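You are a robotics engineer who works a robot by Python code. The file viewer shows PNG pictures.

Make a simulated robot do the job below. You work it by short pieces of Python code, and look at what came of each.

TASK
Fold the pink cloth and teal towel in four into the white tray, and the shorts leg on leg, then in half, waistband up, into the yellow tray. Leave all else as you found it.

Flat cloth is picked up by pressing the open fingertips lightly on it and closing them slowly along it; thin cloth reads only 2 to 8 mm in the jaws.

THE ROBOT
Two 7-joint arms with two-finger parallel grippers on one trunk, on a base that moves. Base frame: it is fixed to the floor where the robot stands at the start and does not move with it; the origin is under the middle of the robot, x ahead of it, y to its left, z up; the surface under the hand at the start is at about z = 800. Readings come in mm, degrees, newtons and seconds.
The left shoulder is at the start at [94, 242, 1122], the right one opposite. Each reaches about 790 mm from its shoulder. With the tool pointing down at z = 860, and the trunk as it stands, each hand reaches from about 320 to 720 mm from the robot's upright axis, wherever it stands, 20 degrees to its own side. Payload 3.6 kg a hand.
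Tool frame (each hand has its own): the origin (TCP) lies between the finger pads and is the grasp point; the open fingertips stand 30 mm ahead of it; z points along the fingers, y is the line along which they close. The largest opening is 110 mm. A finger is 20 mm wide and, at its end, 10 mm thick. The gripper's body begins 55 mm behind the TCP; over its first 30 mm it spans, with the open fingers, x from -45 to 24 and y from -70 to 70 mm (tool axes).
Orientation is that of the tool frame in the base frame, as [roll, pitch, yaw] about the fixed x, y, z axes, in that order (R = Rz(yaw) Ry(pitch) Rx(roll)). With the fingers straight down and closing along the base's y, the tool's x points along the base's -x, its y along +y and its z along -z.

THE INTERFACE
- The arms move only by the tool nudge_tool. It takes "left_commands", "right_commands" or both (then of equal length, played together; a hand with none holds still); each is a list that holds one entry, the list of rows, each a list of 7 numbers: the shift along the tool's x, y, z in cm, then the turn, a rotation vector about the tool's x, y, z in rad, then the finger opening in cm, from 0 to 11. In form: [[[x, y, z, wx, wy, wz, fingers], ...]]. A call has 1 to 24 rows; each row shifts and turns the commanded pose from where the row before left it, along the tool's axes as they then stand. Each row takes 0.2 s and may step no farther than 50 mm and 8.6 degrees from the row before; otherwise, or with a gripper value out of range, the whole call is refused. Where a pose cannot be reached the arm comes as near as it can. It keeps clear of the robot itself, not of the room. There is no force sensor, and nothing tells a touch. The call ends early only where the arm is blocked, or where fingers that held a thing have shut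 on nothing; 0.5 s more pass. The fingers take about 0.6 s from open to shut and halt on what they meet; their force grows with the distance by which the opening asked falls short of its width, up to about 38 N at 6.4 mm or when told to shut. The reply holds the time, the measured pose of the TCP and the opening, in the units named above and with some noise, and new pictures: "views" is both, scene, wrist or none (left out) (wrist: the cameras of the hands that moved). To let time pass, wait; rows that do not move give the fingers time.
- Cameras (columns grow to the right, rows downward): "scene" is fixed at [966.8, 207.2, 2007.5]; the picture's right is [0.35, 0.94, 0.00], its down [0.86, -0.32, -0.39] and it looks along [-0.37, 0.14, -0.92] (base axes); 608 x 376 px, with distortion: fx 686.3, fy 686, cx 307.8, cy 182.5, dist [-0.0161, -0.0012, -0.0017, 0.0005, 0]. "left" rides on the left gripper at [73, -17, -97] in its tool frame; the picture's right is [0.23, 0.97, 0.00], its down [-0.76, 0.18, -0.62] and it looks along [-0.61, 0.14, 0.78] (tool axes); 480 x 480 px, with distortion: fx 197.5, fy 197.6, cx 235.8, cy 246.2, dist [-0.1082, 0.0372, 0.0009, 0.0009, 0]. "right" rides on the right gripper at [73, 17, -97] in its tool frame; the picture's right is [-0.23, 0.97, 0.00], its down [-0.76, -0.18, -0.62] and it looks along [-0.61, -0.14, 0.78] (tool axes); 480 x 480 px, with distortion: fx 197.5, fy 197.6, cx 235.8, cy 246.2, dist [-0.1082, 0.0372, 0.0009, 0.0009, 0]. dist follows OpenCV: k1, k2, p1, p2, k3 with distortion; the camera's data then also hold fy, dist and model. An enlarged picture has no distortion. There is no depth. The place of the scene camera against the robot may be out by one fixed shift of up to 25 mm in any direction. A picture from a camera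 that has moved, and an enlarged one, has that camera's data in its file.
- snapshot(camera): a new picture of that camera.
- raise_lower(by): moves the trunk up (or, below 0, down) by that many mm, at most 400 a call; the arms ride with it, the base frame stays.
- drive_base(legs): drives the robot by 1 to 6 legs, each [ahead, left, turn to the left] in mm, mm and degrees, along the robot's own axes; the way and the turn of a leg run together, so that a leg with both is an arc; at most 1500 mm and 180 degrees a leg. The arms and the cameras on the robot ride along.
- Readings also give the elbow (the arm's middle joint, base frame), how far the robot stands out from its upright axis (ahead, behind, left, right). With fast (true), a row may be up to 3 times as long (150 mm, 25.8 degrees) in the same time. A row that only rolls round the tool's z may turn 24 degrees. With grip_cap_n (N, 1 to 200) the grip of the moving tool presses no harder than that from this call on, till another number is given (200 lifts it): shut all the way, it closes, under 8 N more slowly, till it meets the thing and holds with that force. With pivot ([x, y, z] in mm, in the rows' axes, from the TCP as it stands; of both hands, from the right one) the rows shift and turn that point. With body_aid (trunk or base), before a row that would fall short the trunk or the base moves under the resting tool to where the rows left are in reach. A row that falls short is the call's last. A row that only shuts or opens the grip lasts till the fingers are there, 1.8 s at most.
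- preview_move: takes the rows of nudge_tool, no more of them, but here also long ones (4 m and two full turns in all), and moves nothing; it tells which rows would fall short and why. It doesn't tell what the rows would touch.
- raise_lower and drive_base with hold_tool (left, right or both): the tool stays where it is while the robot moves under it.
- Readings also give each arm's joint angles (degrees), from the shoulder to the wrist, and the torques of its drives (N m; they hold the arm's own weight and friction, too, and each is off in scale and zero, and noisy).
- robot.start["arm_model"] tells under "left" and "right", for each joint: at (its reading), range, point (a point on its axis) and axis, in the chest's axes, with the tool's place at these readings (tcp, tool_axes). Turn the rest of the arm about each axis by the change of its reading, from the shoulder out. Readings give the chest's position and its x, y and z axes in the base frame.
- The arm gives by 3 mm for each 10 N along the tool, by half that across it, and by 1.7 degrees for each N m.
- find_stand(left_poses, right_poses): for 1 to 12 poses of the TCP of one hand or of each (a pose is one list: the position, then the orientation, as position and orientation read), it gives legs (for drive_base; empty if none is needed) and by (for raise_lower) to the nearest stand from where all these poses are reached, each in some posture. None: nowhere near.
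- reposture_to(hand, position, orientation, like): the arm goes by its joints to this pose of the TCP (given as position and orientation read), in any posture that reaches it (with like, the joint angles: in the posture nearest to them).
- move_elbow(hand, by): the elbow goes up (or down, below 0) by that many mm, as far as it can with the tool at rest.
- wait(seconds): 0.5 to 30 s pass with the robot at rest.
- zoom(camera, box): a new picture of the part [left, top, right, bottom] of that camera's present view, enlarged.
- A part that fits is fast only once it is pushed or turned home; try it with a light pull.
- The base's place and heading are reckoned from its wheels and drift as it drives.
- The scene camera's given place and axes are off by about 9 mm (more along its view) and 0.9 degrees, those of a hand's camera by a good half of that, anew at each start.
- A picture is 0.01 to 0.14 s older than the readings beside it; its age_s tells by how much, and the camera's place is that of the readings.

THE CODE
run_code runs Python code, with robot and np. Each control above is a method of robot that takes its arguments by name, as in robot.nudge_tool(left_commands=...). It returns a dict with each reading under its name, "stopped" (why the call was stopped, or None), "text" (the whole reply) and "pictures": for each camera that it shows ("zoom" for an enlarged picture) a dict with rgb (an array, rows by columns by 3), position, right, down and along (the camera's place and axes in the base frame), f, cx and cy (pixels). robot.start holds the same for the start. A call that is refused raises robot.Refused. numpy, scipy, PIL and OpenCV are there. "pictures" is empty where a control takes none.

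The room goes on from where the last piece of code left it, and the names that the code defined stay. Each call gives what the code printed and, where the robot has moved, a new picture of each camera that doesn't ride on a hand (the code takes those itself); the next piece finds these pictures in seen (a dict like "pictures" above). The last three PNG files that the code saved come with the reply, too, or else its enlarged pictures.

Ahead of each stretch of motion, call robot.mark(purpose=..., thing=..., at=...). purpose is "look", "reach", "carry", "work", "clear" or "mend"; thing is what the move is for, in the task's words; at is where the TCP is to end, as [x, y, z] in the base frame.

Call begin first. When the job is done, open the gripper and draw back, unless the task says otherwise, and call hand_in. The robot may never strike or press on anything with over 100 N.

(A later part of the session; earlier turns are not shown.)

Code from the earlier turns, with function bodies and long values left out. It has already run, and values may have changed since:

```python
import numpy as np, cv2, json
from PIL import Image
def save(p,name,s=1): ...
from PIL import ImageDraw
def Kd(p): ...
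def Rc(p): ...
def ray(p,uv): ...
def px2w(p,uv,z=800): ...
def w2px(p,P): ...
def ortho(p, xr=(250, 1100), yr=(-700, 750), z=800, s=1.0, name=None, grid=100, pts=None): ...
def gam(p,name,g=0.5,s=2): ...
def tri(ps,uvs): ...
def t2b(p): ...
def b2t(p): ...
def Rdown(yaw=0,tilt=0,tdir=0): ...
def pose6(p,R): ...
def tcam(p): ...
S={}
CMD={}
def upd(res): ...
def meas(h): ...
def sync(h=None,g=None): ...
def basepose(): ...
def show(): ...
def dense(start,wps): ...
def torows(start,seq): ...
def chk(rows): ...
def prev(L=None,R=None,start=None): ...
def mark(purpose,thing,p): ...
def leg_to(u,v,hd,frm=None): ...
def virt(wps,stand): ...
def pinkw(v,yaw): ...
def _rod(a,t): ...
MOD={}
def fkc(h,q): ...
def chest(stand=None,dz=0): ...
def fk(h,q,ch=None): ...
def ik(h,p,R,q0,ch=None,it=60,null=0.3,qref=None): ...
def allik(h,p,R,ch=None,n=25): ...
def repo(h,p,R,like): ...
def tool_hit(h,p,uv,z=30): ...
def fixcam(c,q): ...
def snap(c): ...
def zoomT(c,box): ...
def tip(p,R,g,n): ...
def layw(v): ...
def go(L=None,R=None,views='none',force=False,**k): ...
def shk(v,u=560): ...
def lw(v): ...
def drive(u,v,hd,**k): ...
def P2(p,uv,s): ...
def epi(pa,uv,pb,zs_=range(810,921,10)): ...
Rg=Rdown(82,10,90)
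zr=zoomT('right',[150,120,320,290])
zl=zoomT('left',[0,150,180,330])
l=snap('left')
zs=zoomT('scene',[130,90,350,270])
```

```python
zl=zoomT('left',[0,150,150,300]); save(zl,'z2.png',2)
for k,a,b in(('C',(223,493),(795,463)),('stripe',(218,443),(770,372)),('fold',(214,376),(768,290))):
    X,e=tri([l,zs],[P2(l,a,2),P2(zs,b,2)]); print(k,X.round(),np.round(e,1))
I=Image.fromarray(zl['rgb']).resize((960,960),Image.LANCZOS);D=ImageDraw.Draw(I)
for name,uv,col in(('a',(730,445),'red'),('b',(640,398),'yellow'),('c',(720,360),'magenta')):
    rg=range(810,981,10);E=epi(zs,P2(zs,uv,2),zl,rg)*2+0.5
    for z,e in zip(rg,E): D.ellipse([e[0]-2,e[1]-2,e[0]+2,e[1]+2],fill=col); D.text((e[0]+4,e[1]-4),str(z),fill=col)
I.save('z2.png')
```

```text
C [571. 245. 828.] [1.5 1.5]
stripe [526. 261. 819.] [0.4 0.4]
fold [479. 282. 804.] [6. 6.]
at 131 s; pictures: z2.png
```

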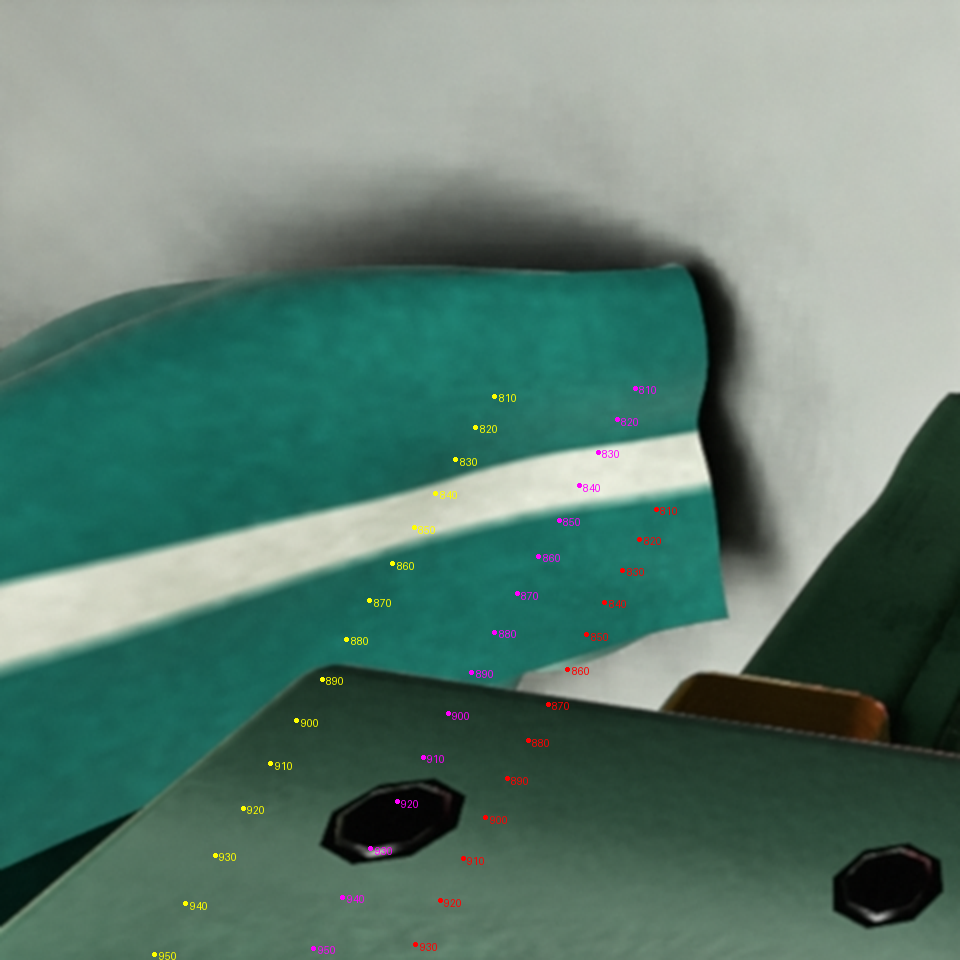

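```python
def simpath(h,wps,q0=None,ch=None,start=None,every=3,verbose=True):
    q=np.array(q0 if q0 is not None else S[h+'_joint angles'],float); rg=MOD[h]['rg']
    seq=dense(start or CMD[h],wps); idx=set(np.cumsum([w[3] for w in wps])-1); worst=0
    for i,(p,R,g) in enumerate(seq):
        q,e,el=ik(h,p,R,q,ch,it=25,null=0.1); worst=max(worst,e)
        if verbose and i in idx: print('  ',h,i,np.round(p),q.round(),'e%.0f'%e,'el',el.round(),'mg',round(np.minimum(q-rg[:,0],rg[:,1]-q).min()))
    return q,worst
Rw=[tip([500,120,1180],Rdown(120,35,35),0,6),tip([520,130,1280],Rdown(150,50,35),0,6),tip([520,65,1370],Rdown(90,75,10),0,10),tip([440,65,1310],Rdown(90,70,10),0,4),tip([690,65,1060],Rdown(90,50,0),0,9),tip([440,65,815],Rdown(90,40,0),0,9)]
simpath('right',Rw); prev(None,Rw[:3])
Lw=[tip([540,280,990],Rdown(-90,80,-90),80,14),tip([540,200,990],Rdown(-90,80,-90),80,3),tip([520,335,1370],Rdown(-90,75,-10),0,14),tip([440,335,1310],Rdown(-90,70,-10),0,4),tip([690,335,1060],Rdown(-90,50,0),0,9),tip([440,335,815],Rdown(-90,40,0),0,9)]
simpath('left',Lw); prev(Lw[:2])
```

```text
right 5 [ 486.  110. 1205.] [ 125.   36.  -71.  109.  129. -106.   -9.] e0 el [ 335. -206. 1235.] mg 35
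   right 11 [ 501.  117. 1299.] [ 126.   33.  -61.  102.  122. -105.  -42.] e0 el [ 336. -194. 1249.] mg 42
   right 21 [ 491.   60. 1378.] [ 135.   38.  -63.  113.  100. -110.   17.] e0 el [ 303. -218. 1275.] mg 31
   right 25 [ 412.   60. 1320.] [ 142.   44.  -66.  130.  116. -117.   35.] e0 el [ 268. -242. 1289.] mg 14
   right 34 [ 667.   65. 1079.] [104.  30. -79.  95.  77. -95.   3.] e0 el [ 375. -177. 1139.] mg 49
   right 43 [421.  65. 838.] [  71.   40.  -93.  138.   57. -119.   44.] e0 el [ 311. -224.  988.] mg 6
right (22, np.float64(18.8), np.float64(5.7))
every row is in reach
   left 13 [540. 310. 995.] [ 49.  31. -22.  93. 138. -87. -33.] e0 el [287. 588. 920.] mg 26
   left 16 [540. 230. 995.] [ 50.  19. -23.  94. 124. -85. -28.] e0 el [304. 526. 901.] mg 40
   left 30 [ 491.  340. 1378.] [ 134.   39.  -61.  114.  101. -114.   18.] e0 el [ 313.  615. 1269.] mg 30
   left 34 [ 412.  340. 1320.] [ 143.   46.  -66.  131.  118. -118.   36.] e0 el [ 273.  641. 1287.] mg 13
   left 43 [ 667.  335. 1079.] [104.  33. -79.  97.  77. -96.   4.] e0 el [ 379.  579. 1139.] mg 47
   left 52 [421. 335. 838.] [  70.   42.  -93.  139.   57. -119.   45.] e0 el [314. 624. 989.] mg 5
left (17, np.float64(29.7), np.float64(7.3))
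every row is in reach
at 131 s; pictures: scene
```

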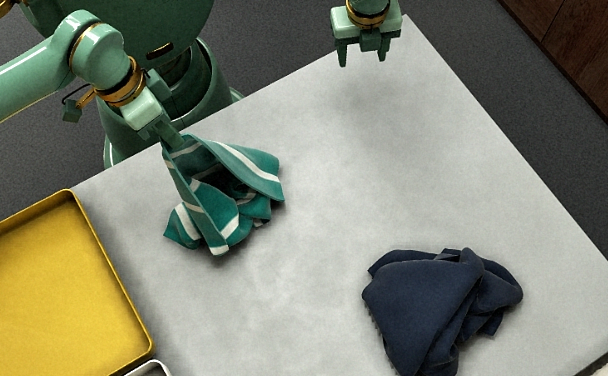

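```python
Rw=[tip([515,115,1200],Rdown(120,38,35),0,6),tip([550,125,1350],Rdown(150,58,35),0,7)]
Lw=[tip([500,470,1020],Rdown(-55,35,-90),70,6),tip([550,380,1060],Rdown(-90,75,-90),80,7)]
mark('work','teal towel',Rw[-1][0])
go(L=Lw,R=Rw); show()
l=snap('left'); save(l,'left.png',2)
zs=zoomT('scene',[90,30,350,270]); save(zs,'z1.png',2)
```

```text
left p [ 550.   408.6 1067.8] cmd [ 550.   409.  1067.8] dR 0.2 w 78.3 q [67.7, 51.5, -37.9, 86.9, 160.9, -90.5, -36.1] elb [ 287.  670. 1024.]
right p [ 529.4  110.3 1366.3] cmd [ 529.2  110.4 1365.9] dR 0.3 w 3.0 q [122.2, 24.7, -46.3, 90.2, 115.2, -113.3, -47.2] elb [ 358. -159. 1242.]
t 133.8 base [ -0.3 198.9  -0.7] chest [  76.  198. 1126.] stopped None
at 134 s; pictures: scene, left.png, z1.png
```

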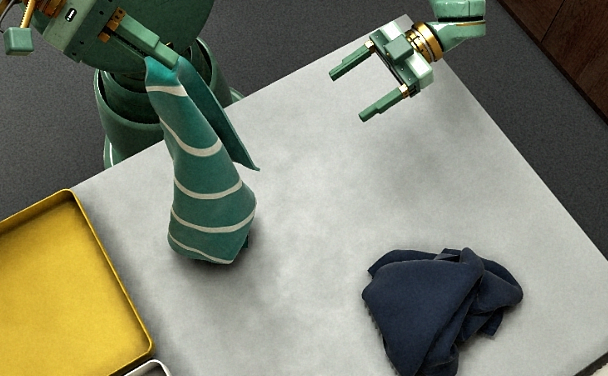

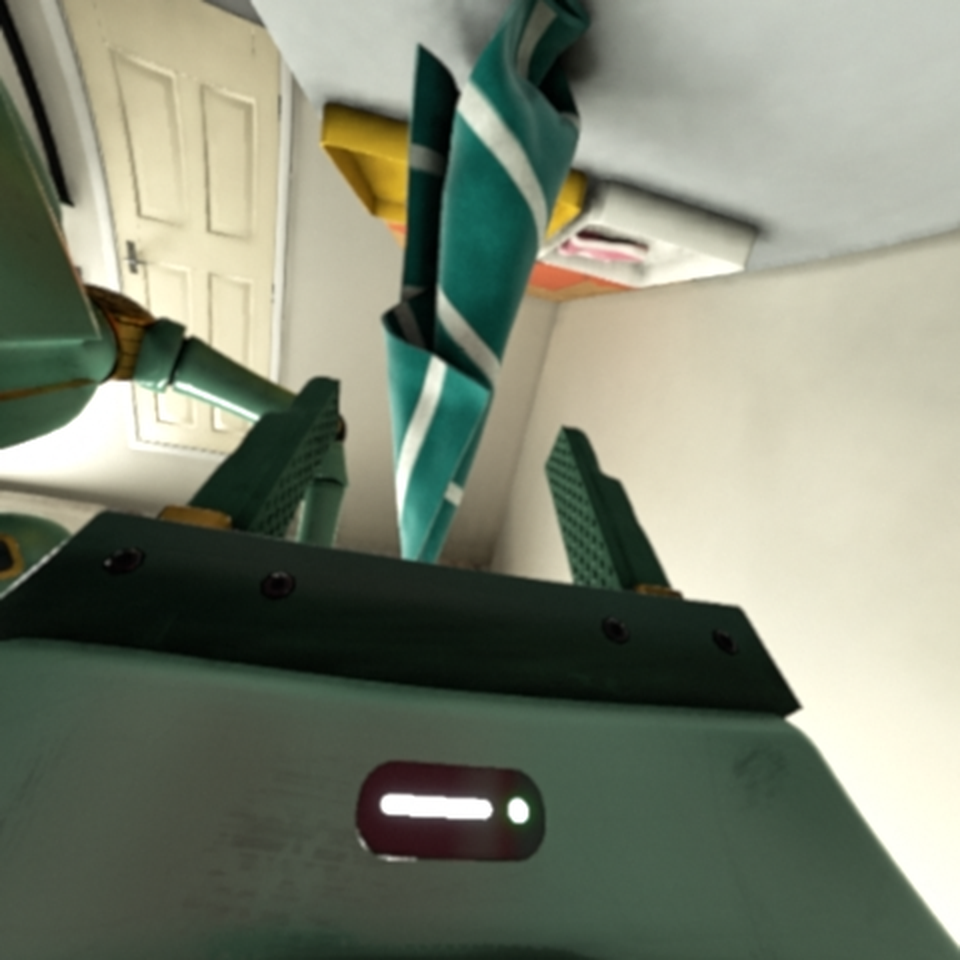

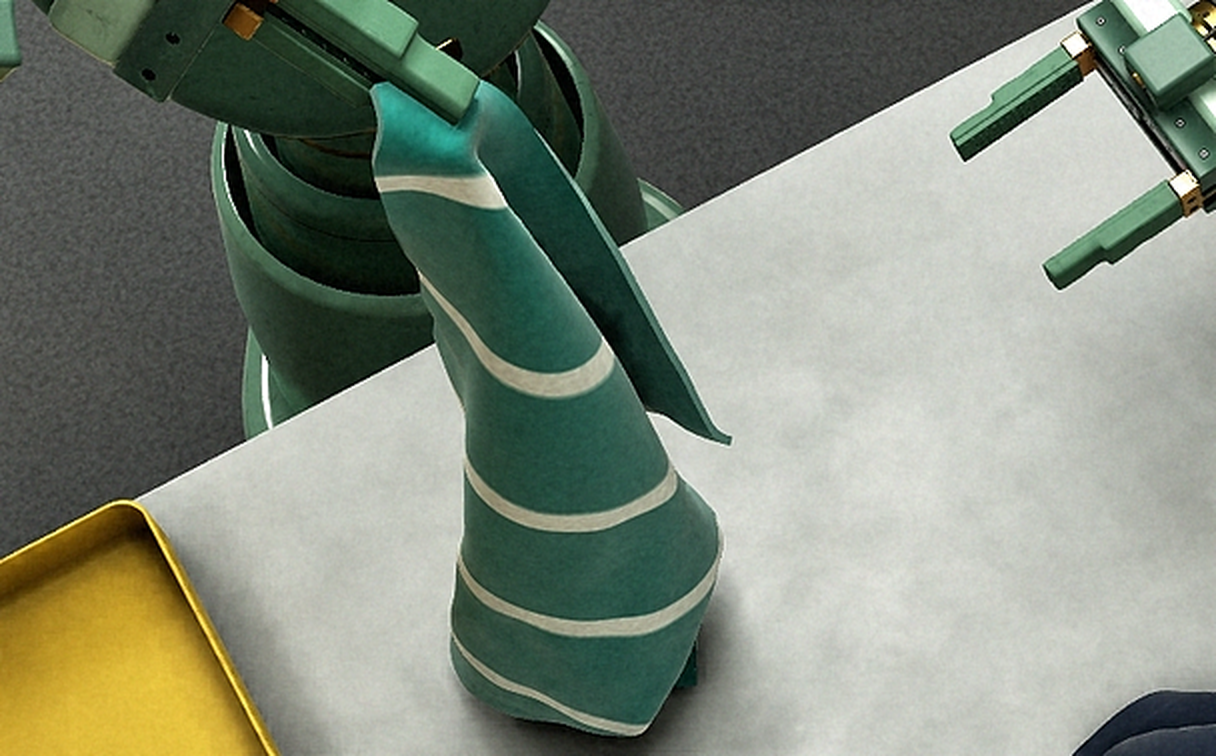

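```python
zl=zoomT('left',[165,125,285,245]); save(zl,'z2.png',2)
zs=zoomT('scene',[200,100,290,190]); save(zs,'z1.png',2)
sc=snap('scene')
X,e=tri([l,sc],[P2(l,(490,390),2),(259.5,169.5)]); print(X.round(),e)
print(w2px(zl,X)*2,w2px(zs,X)*2)
```

```text
[ 591.  197. 1068.] [np.float64(4.430035529327058), np.float64(4.430035529326665)]
[[655.36606121 570.69467687]] [[715.26770487 562.70968895]]
at 139 s; pictures: z2.png, z1.png
```

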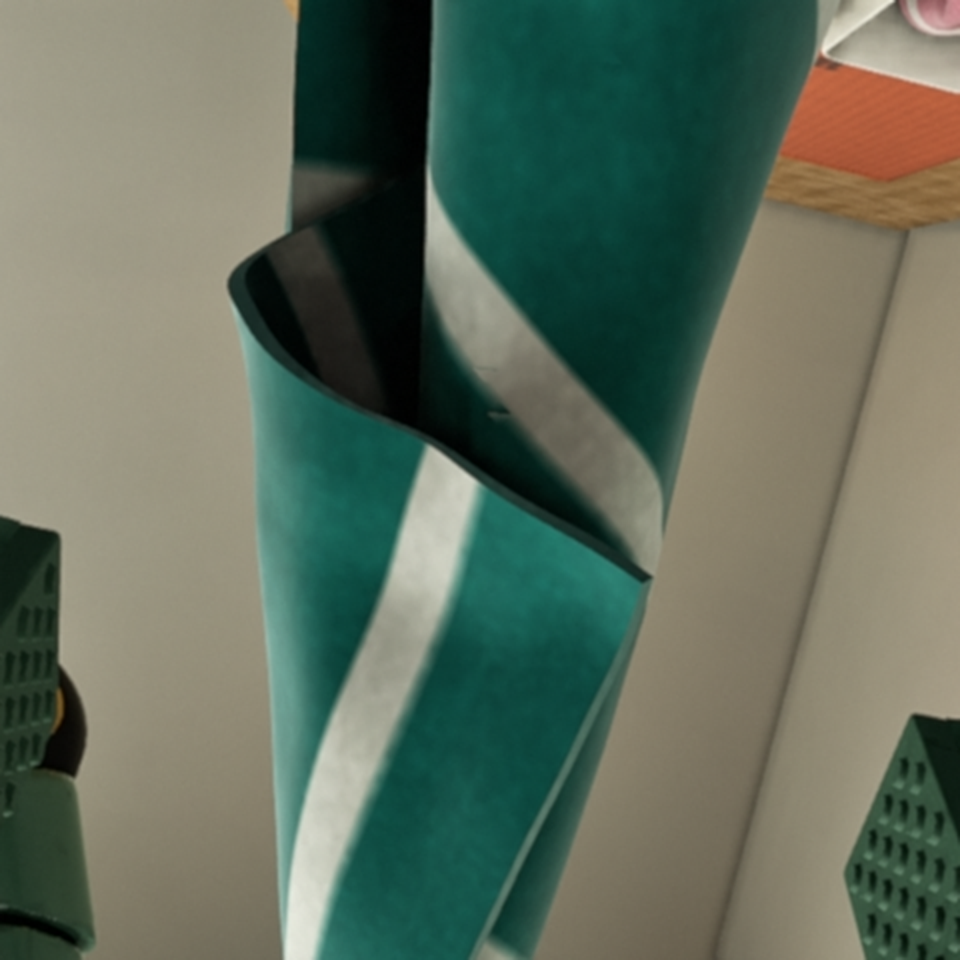

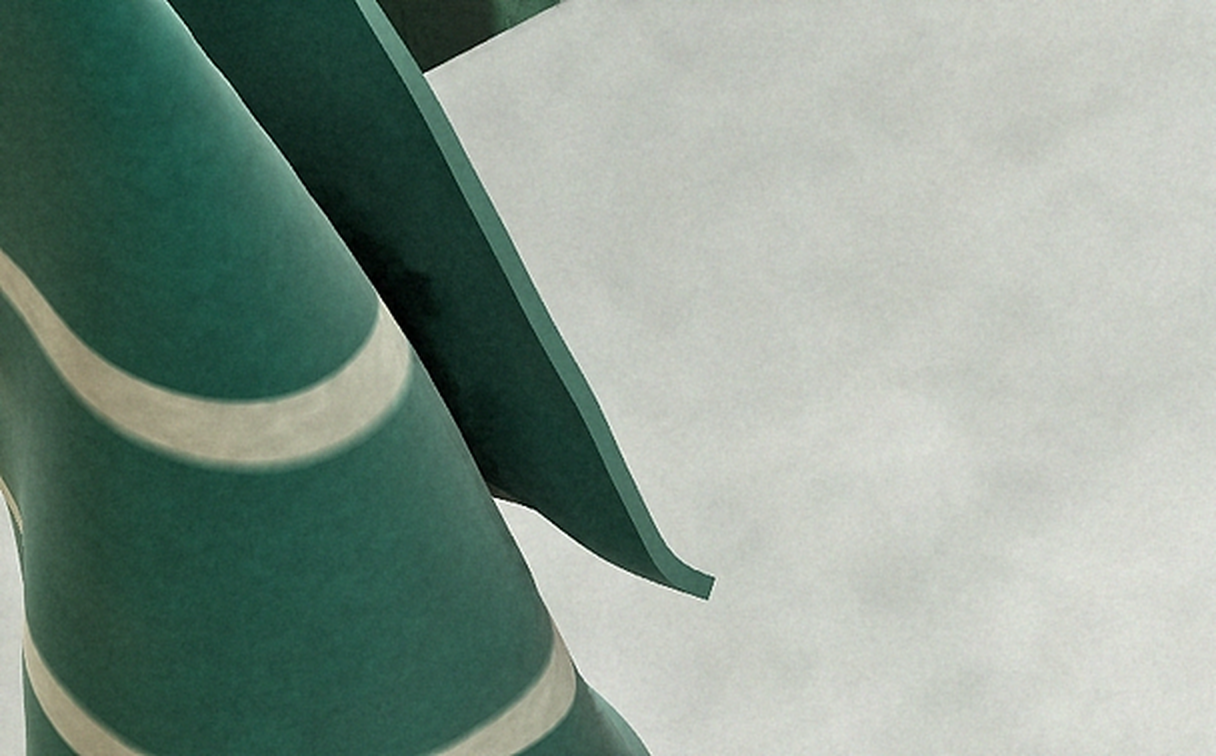

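```python
for k,a,b in(('C',(648,579),(711,588)),('stripe near',(482,483),(535,510))):
    X,e=tri([zl,zs],[P2(zl,a,2),P2(zs,b,2)]); print(k,X.round(),np.round(e,1))
I=Image.fromarray(zl['rgb']).resize((960,960),Image.LANCZOS);D=ImageDraw.Draw(I)
for name,uv,col in(('a',(665,555),'red'),('b',(590,400),'yellow'),('c',(560,670),'magenta'),('d',(610,562),'cyan')):
    rg=range(1000,1181,10);E=epi(zs,P2(zs,uv,2),zl,rg)*2+0.5
    for z,e in zip(rg,E): D.ellipse([e[0]-2,e[1]-2,e[0]+2,e[1]+2],fill=col); D.text((e[0]+4,e[1]-4),str(z),fill=col)
    print(name,[px2w(zs,[P2(zs,uv,2)],z).round()[0].tolist() for z in(1060,1090,1120)])
I.save('z2.png')
```

```text
C [ 592.  194. 1069.] [2.5 2.5]
stripe near [ 556.  177. 1059.] [4.1 4.1]
a [[581.0, 192.0, 1060.0], [594.0, 187.0, 1090.0], [607.0, 182.0, 1120.0]]
b [[547.0, 196.0, 1060.0], [561.0, 191.0, 1090.0], [575.0, 186.0, 1120.0]]
c [[591.0, 164.0, 1060.0], [603.0, 160.0, 1090.0], [616.0, 156.0, 1120.0]]
d [[577.0, 183.0, 1060.0], [590.0, 178.0, 1090.0], [603.0, 173.0, 1120.0]]
at 139 s; pictures: z2.png
```

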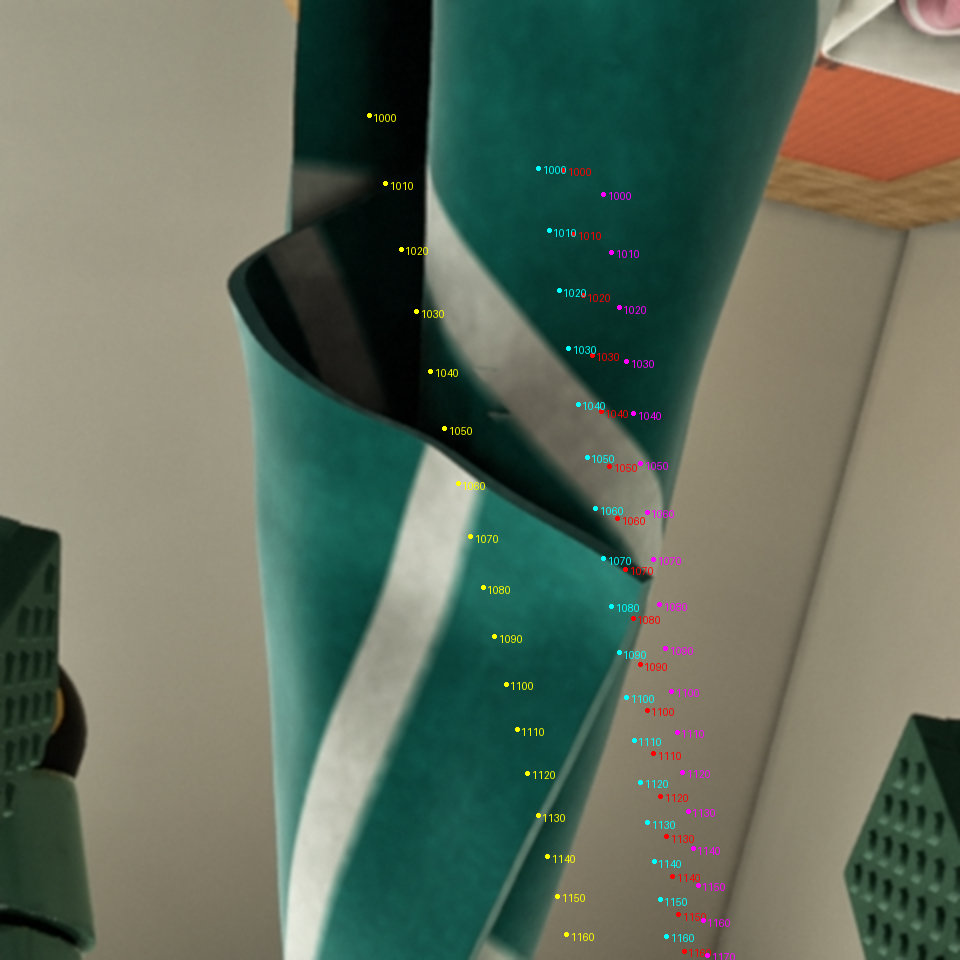

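```python
Rw=[tip([530,150,1385],Rdown(195,58,75),0,7)]
prev(None,Rw)
mark('work','teal towel',Rw[-1][0])
go(R=Rw); show()
```

```text
right (7, np.float64(5.5), np.float64(6.1))
every row is in reach
left p [ 550.4  409.5 1067.9] cmd [ 550.   409.  1067.8] dR 0.3 w 78.3 q [67.7, 51.6, -37.9, 86.8, 160.9, -90.5, -36.0] elb [ 287.  670. 1024.]
right p [ 524.   125.4 1401.2] cmd [ 523.4  125.4 1400.9] dR 0.3 w 3.0 q [121.6, 14.8, -32.4, 61.8, 140.2, -121.1, -90.3] elb [ 371. -112. 1248.]
t 141.4 base [ -0.3 198.9  -0.7] chest [  77.  198. 1126.] stopped None
at 141 s; pictures: scene
```

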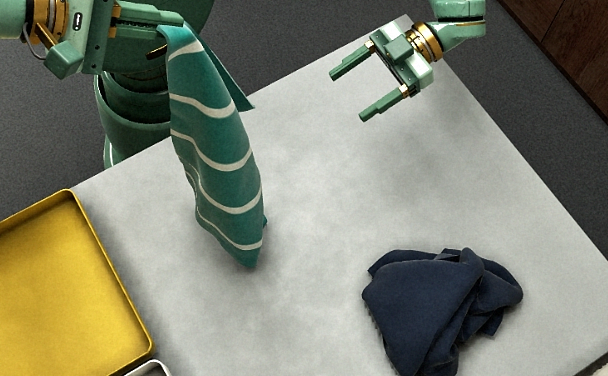

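```python
zl=zoomT('left',[145,115,305,275]); save(zl,'z2.png',2)
zs=zoomT('scene',[160,50,310,190]); save(zs,'z1.png',2)
```

```text
at 143 s; pictures: z2.png, z1.png
```

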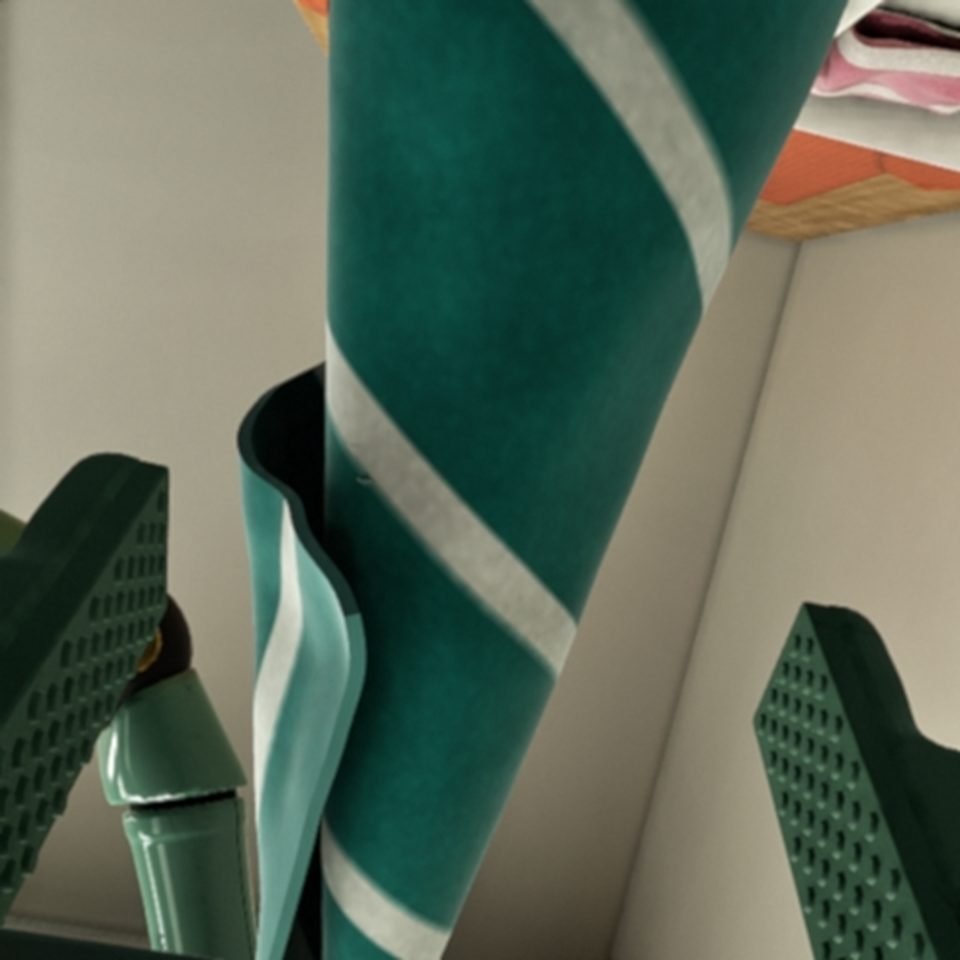

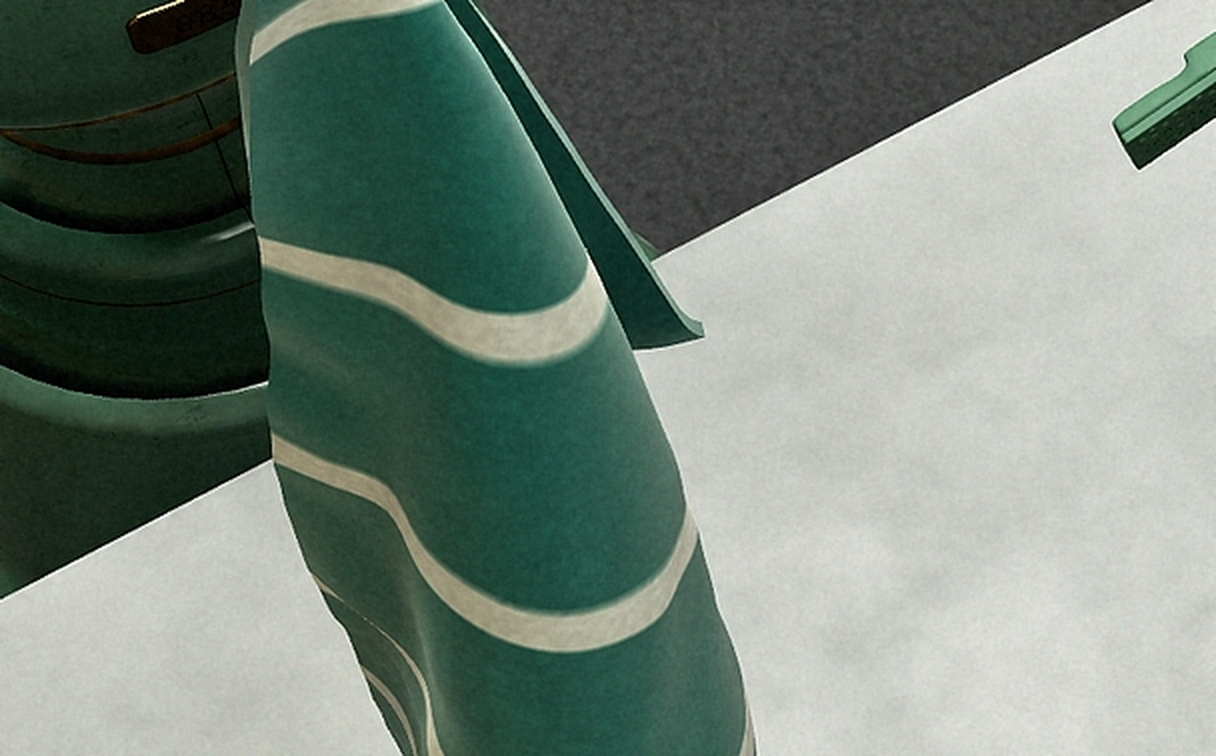

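```python
X,e=tri([zl,zs],[P2(zl,(353,614),2),P2(zs,(703,330),2)]); print(X.round(),e)
X2,e=tri([zl,zs],[P2(zl,(565,648),2),P2(zs,(690,525),2)]); print('body',X2.round(),e)
Rg=Rdown(-96,72,-96)
Lw=[tip(X+[3,45,20],Rg,44,5)]
prev(Lw+[tip(X+[-4,-26,8],Rg,44,3)])
mark('reach','teal towel',Lw[-1][0])
go(L=Lw); show()
zl=zoomT('left',[145,115,305,275]); save(zl,'z2.png',2)
zs=zoomT('scene',[200,50,320,150]); save(zs,'z1.png',2)
```

```text
[ 526.  230. 1108.] [np.float64(0.9400741473582765), np.float64(0.9400741473582669)]
body [ 584.  195. 1117.] [np.float64(4.7072875114308905), np.float64(4.707287511431144)]
left (8, np.float64(31.0), np.float64(1.3))
every row is in reach
left p [ 532.7  302.4 1137.6] cmd [ 531.9  303.2 1137.6] dR 0.3 w 44.5 q [80.9, 40.4, -43.3, 91.8, 152.9, -86.4, -22.0] elb [ 343.  623. 1052.]
right p [ 523.9  125.4 1401.1] cmd [ 523.4  125.4 1400.9] dR 0.2 w 3.0 q [121.5, 14.8, -32.4, 62.1, 140.1, -120.9, -90.1] elb [ 371. -112. 1248.]
t 148.0 base [ -0.3 198.9  -0.7] chest [  77.  198. 1126.] stopped None
at 149 s; pictures: scene, z2.png, z1.png
```

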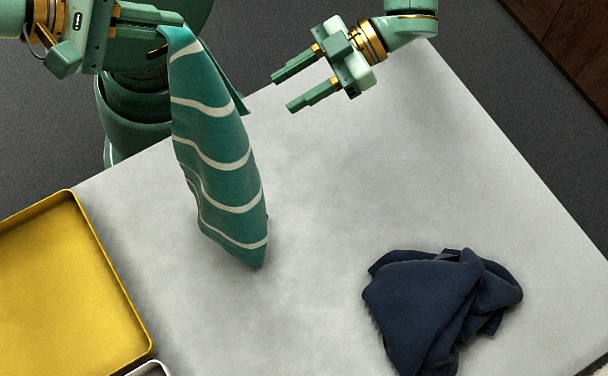

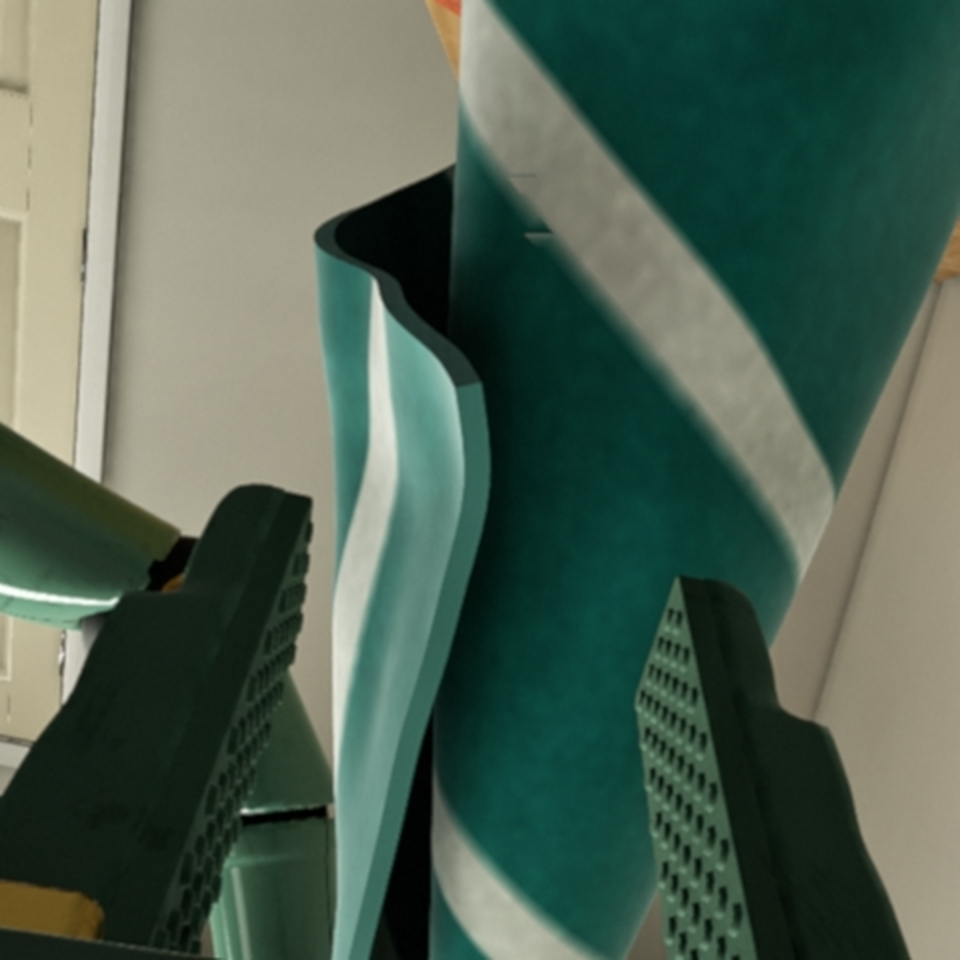

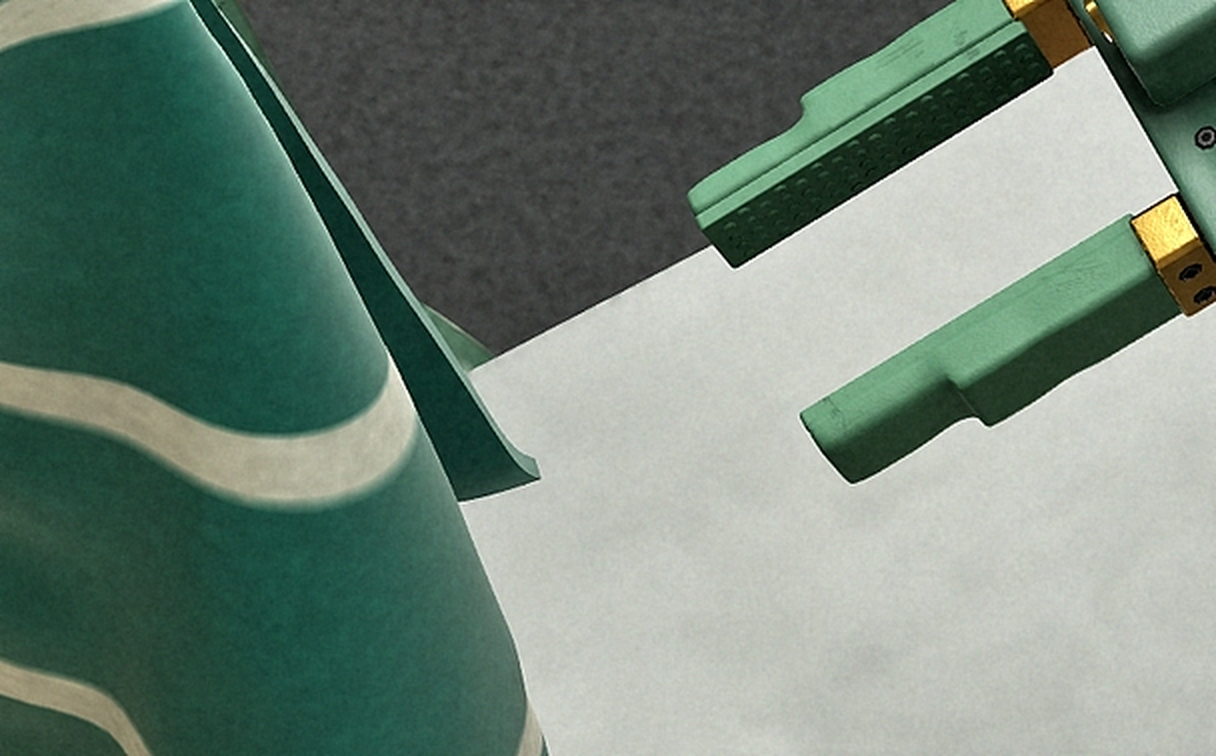

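```python
import time
upd(robot.wait(seconds=3))
ims=[]
for i in range(3):
    zl=zoomT('left',[145,115,305,275]); ims.append(zl['rgb'])
zs=zoomT('scene',[200,50,320,150]); save(zs,'z1.png',2)
Image.fromarray(np.hstack(ims)).save('z3.png'); save(zl,'z2.png',2)
```

```text
at 152 s; pictures: scene, z1.png, z3.png, z2.png
```

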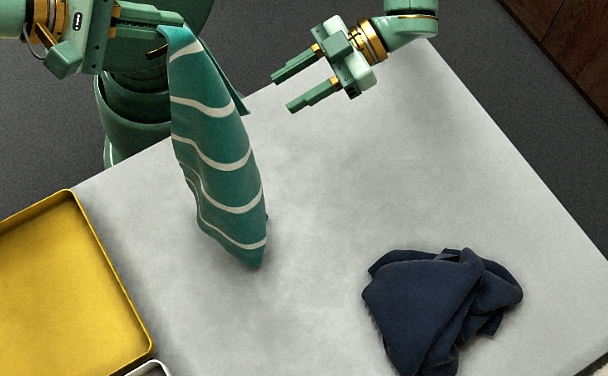

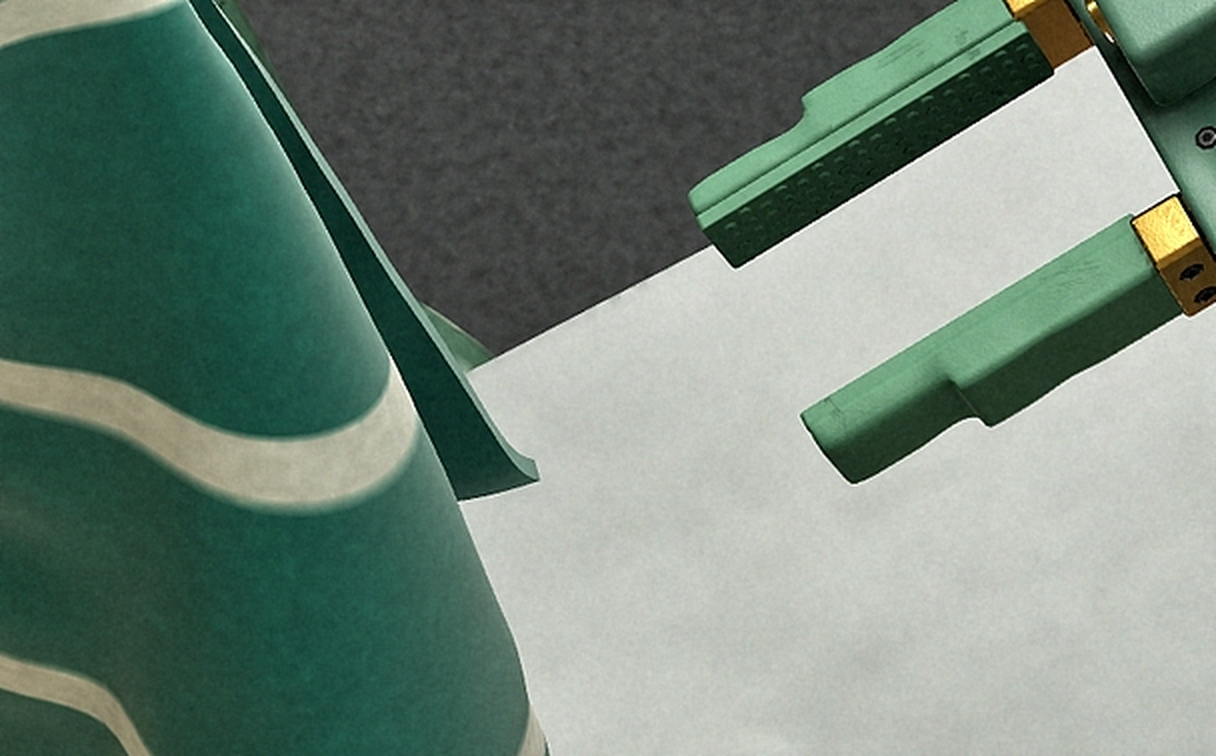

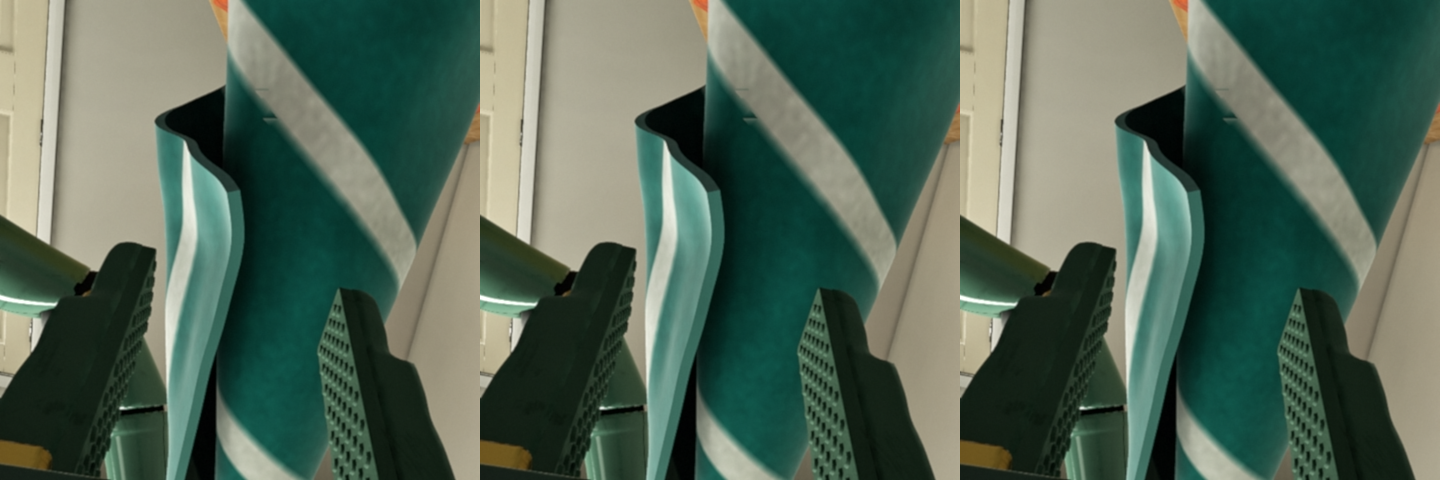

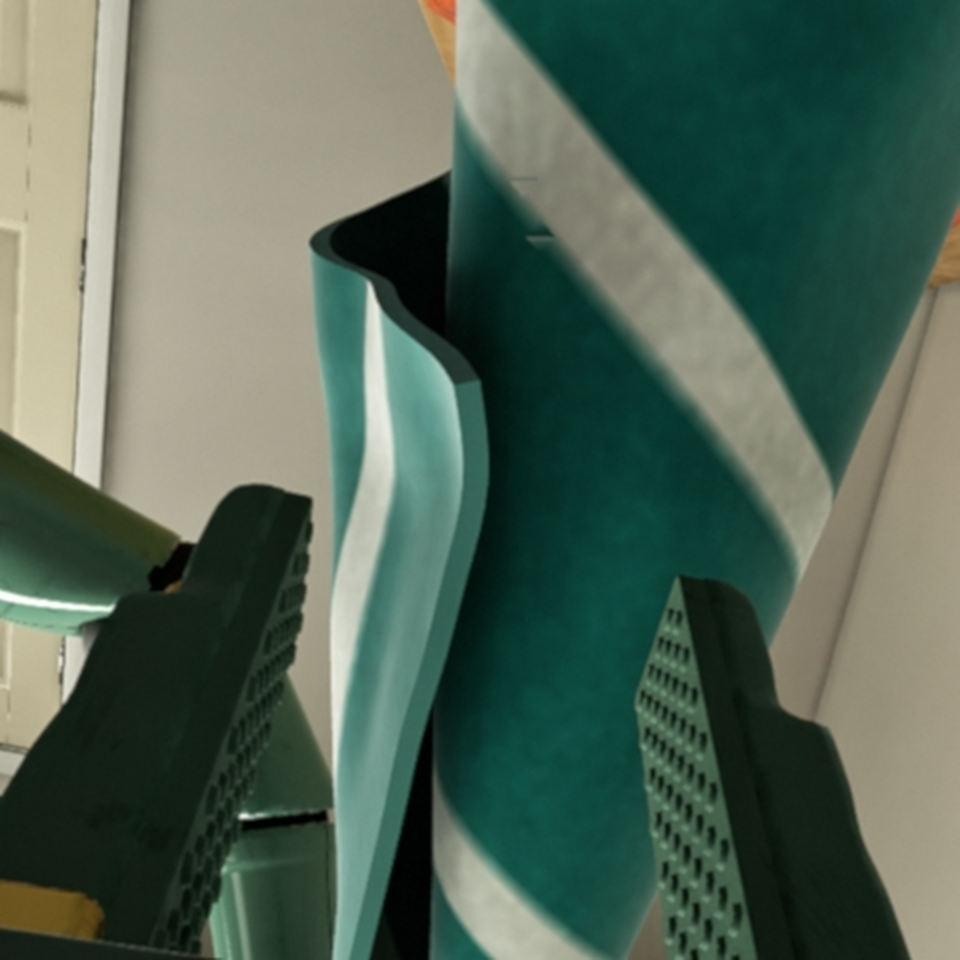

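```python
X,e=tri([zl,zs],[P2(zl,(467,380),2),P2(zs,(537,470),2)]); print(X.round(),e)
P,R=meas('left'); print('tool',((X-P)@R).round(1))
Lw=[tip(X+[-5,-24,10],Rg,32,5)]
mark('reach','teal towel',Lw[-1][0])
go(L=Lw); show()
zl=zoomT('left',[145,115,305,275]); save(zl,'z2.png',1.6)
zs=zoomT('scene',[200,50,320,150]); save(zs,'z1.png',1.6)
```

```text
[ 520.  228. 1103.] [np.float64(2.042852468417583), np.float64(2.0428524684176415)]
tool [ 9.6 -4.9 83.1]
left p [ 518.   232.4 1122.8] cmd [ 517.7  232.7 1122.3] dR 0.2 w 31.5 q [80.7, 34.2, -47.6, 96.7, 142.0, -76.2, -19.8] elb [ 360.  593. 1043.]
right p [ 523.8  125.6 1401.1] cmd [ 523.4  125.4 1400.9] dR 0.2 w 3.0 q [121.4, 14.9, -32.4, 62.2, 140.0, -120.9, -90.1] elb [ 371. -112. 1248.]
t 153.1 base [ -0.3 198.9  -0.7] chest [  77.  198. 1127.] stopped None
at 154 s; pictures: scene, z2.png, z1.png
```

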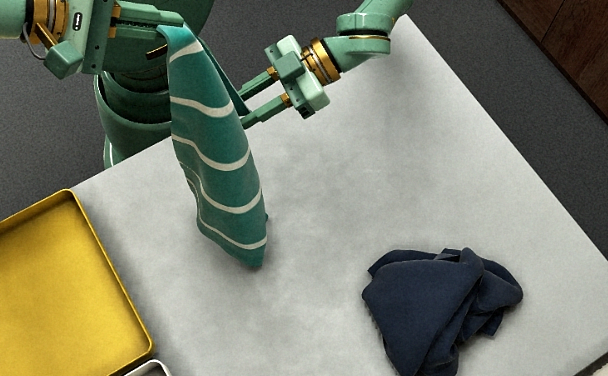

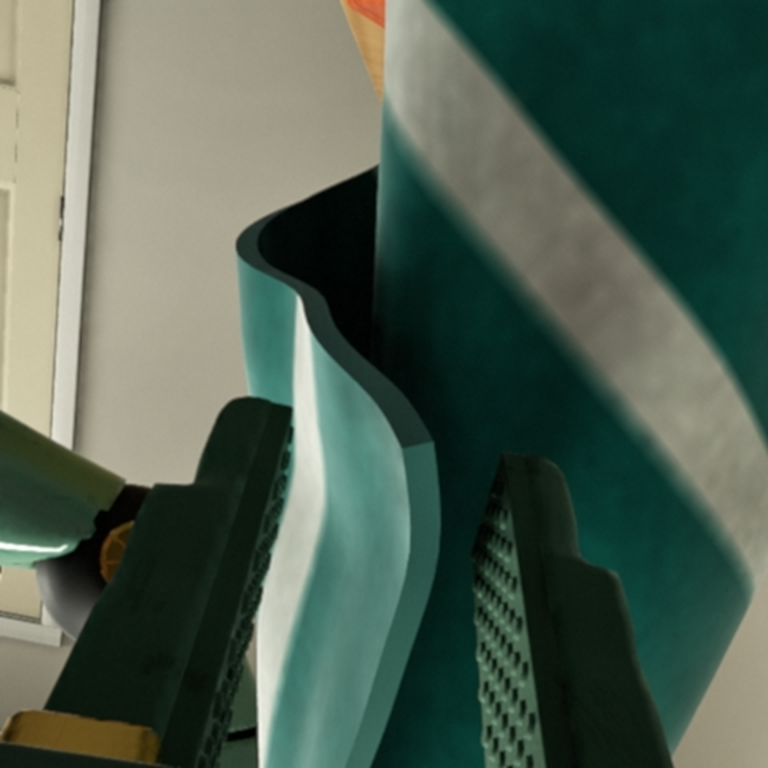

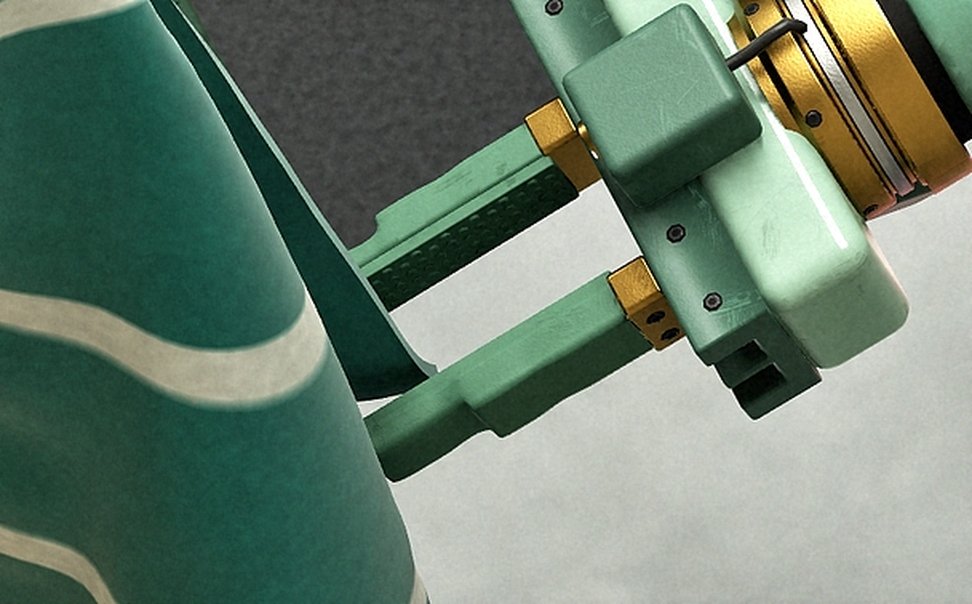

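```python
go(L=[(None,None,0,4)]); show()
assert 1.5<S['left_gripper_width']<8
Lw=[tip([540,290,1200],Rdown(-93,68,-60),0,6),tip([540,331,1350],Rdown(-90,70,-12),0,9)]
Rw=[tip([535,115,1375],Rdown(150,60,45),0,6),tip([540,69,1350],Rdown(90,70,12),0,9)]
a=dense(CMD['left'],Lw);b=dense(CMD['right'],Rw)
print([round(np.linalg.norm((x[0]+30*x[1][:,2])-(y[0]+30*y[1][:,2]))) for x,y in zip(a,b)])
prev(Lw,Rw)
```

```text
left p [ 518.5  232.2 1122.1] cmd [ 517.7  232.7 1122.3] dR 0.2 w 2.7 q [80.4, 34.2, -47.4, 96.8, 141.7, -76.0, -20.2] elb [ 360.  593. 1042.]
right p [ 523.9  125.4 1401.1] cmd [ 523.4  125.4 1400.9] dR 0.2 w 3.0 q [121.4, 14.9, -32.4, 62.2, 140.0, -120.9, -90.1] elb [ 371. -112. 1248.]
t 155.6 base [ -0.3 198.9  -0.7] chest [  77.  198. 1127.] stopped None
[270, 263, 258, 255, 252, 248, 244, 242, 241, 242, 243, 246, 250, 255, 262]
left (15, np.float64(23.0), np.float64(6.6))
right (15, np.float64(5.5), np.float64(6.6))
every row is in reach
at 156 s; pictures: scene
```

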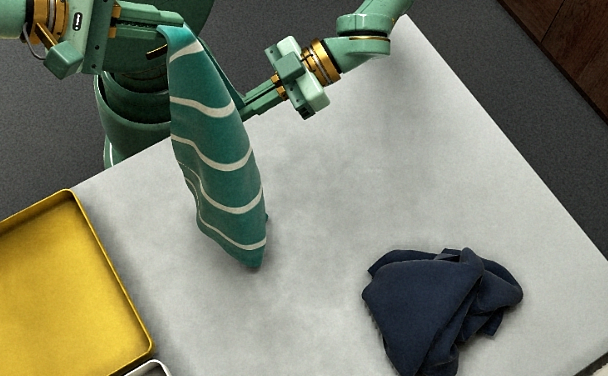

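```python
mark('work','teal towel',[512,200,1360])
go(L=Lw,R=Rw); show()
```

```text
left p [ 512.5  336.1 1360.7] cmd [ 512.4  336.9 1360.3] dR 0.1 w 2.7 q [131.5, 38.7, -61.7, 110.1, 102.6, -111.0, 15.8] elb [ 320.  612. 1261.]
right p [ 511.5   62.9 1360.8] cmd [ 512.4   63.1 1360.3] dR 0.2 w 3.0 q [128.5, 35.3, -58.1, 108.9, 101.7, -113.4, 15.5] elb [ 325. -207. 1255.]
t 159.2 base [ -0.3 198.9  -0.7] chest [  77.  197. 1125.] stopped None
at 159 s; pictures: scene
```

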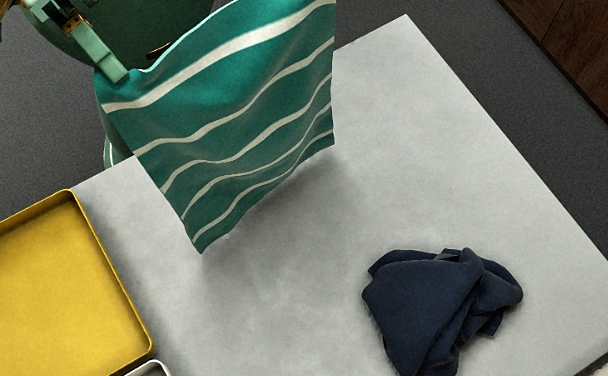

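```python
l=snap('left'); save(l,'left.png',1.6); r=snap('right'); save(r,'right.png',1.6)
zs=zoomT('scene',[80,0,420,290]); save(zs,'z1.png',2)
```

```text
at 162 s; pictures: left.png, right.png, z1.png
```

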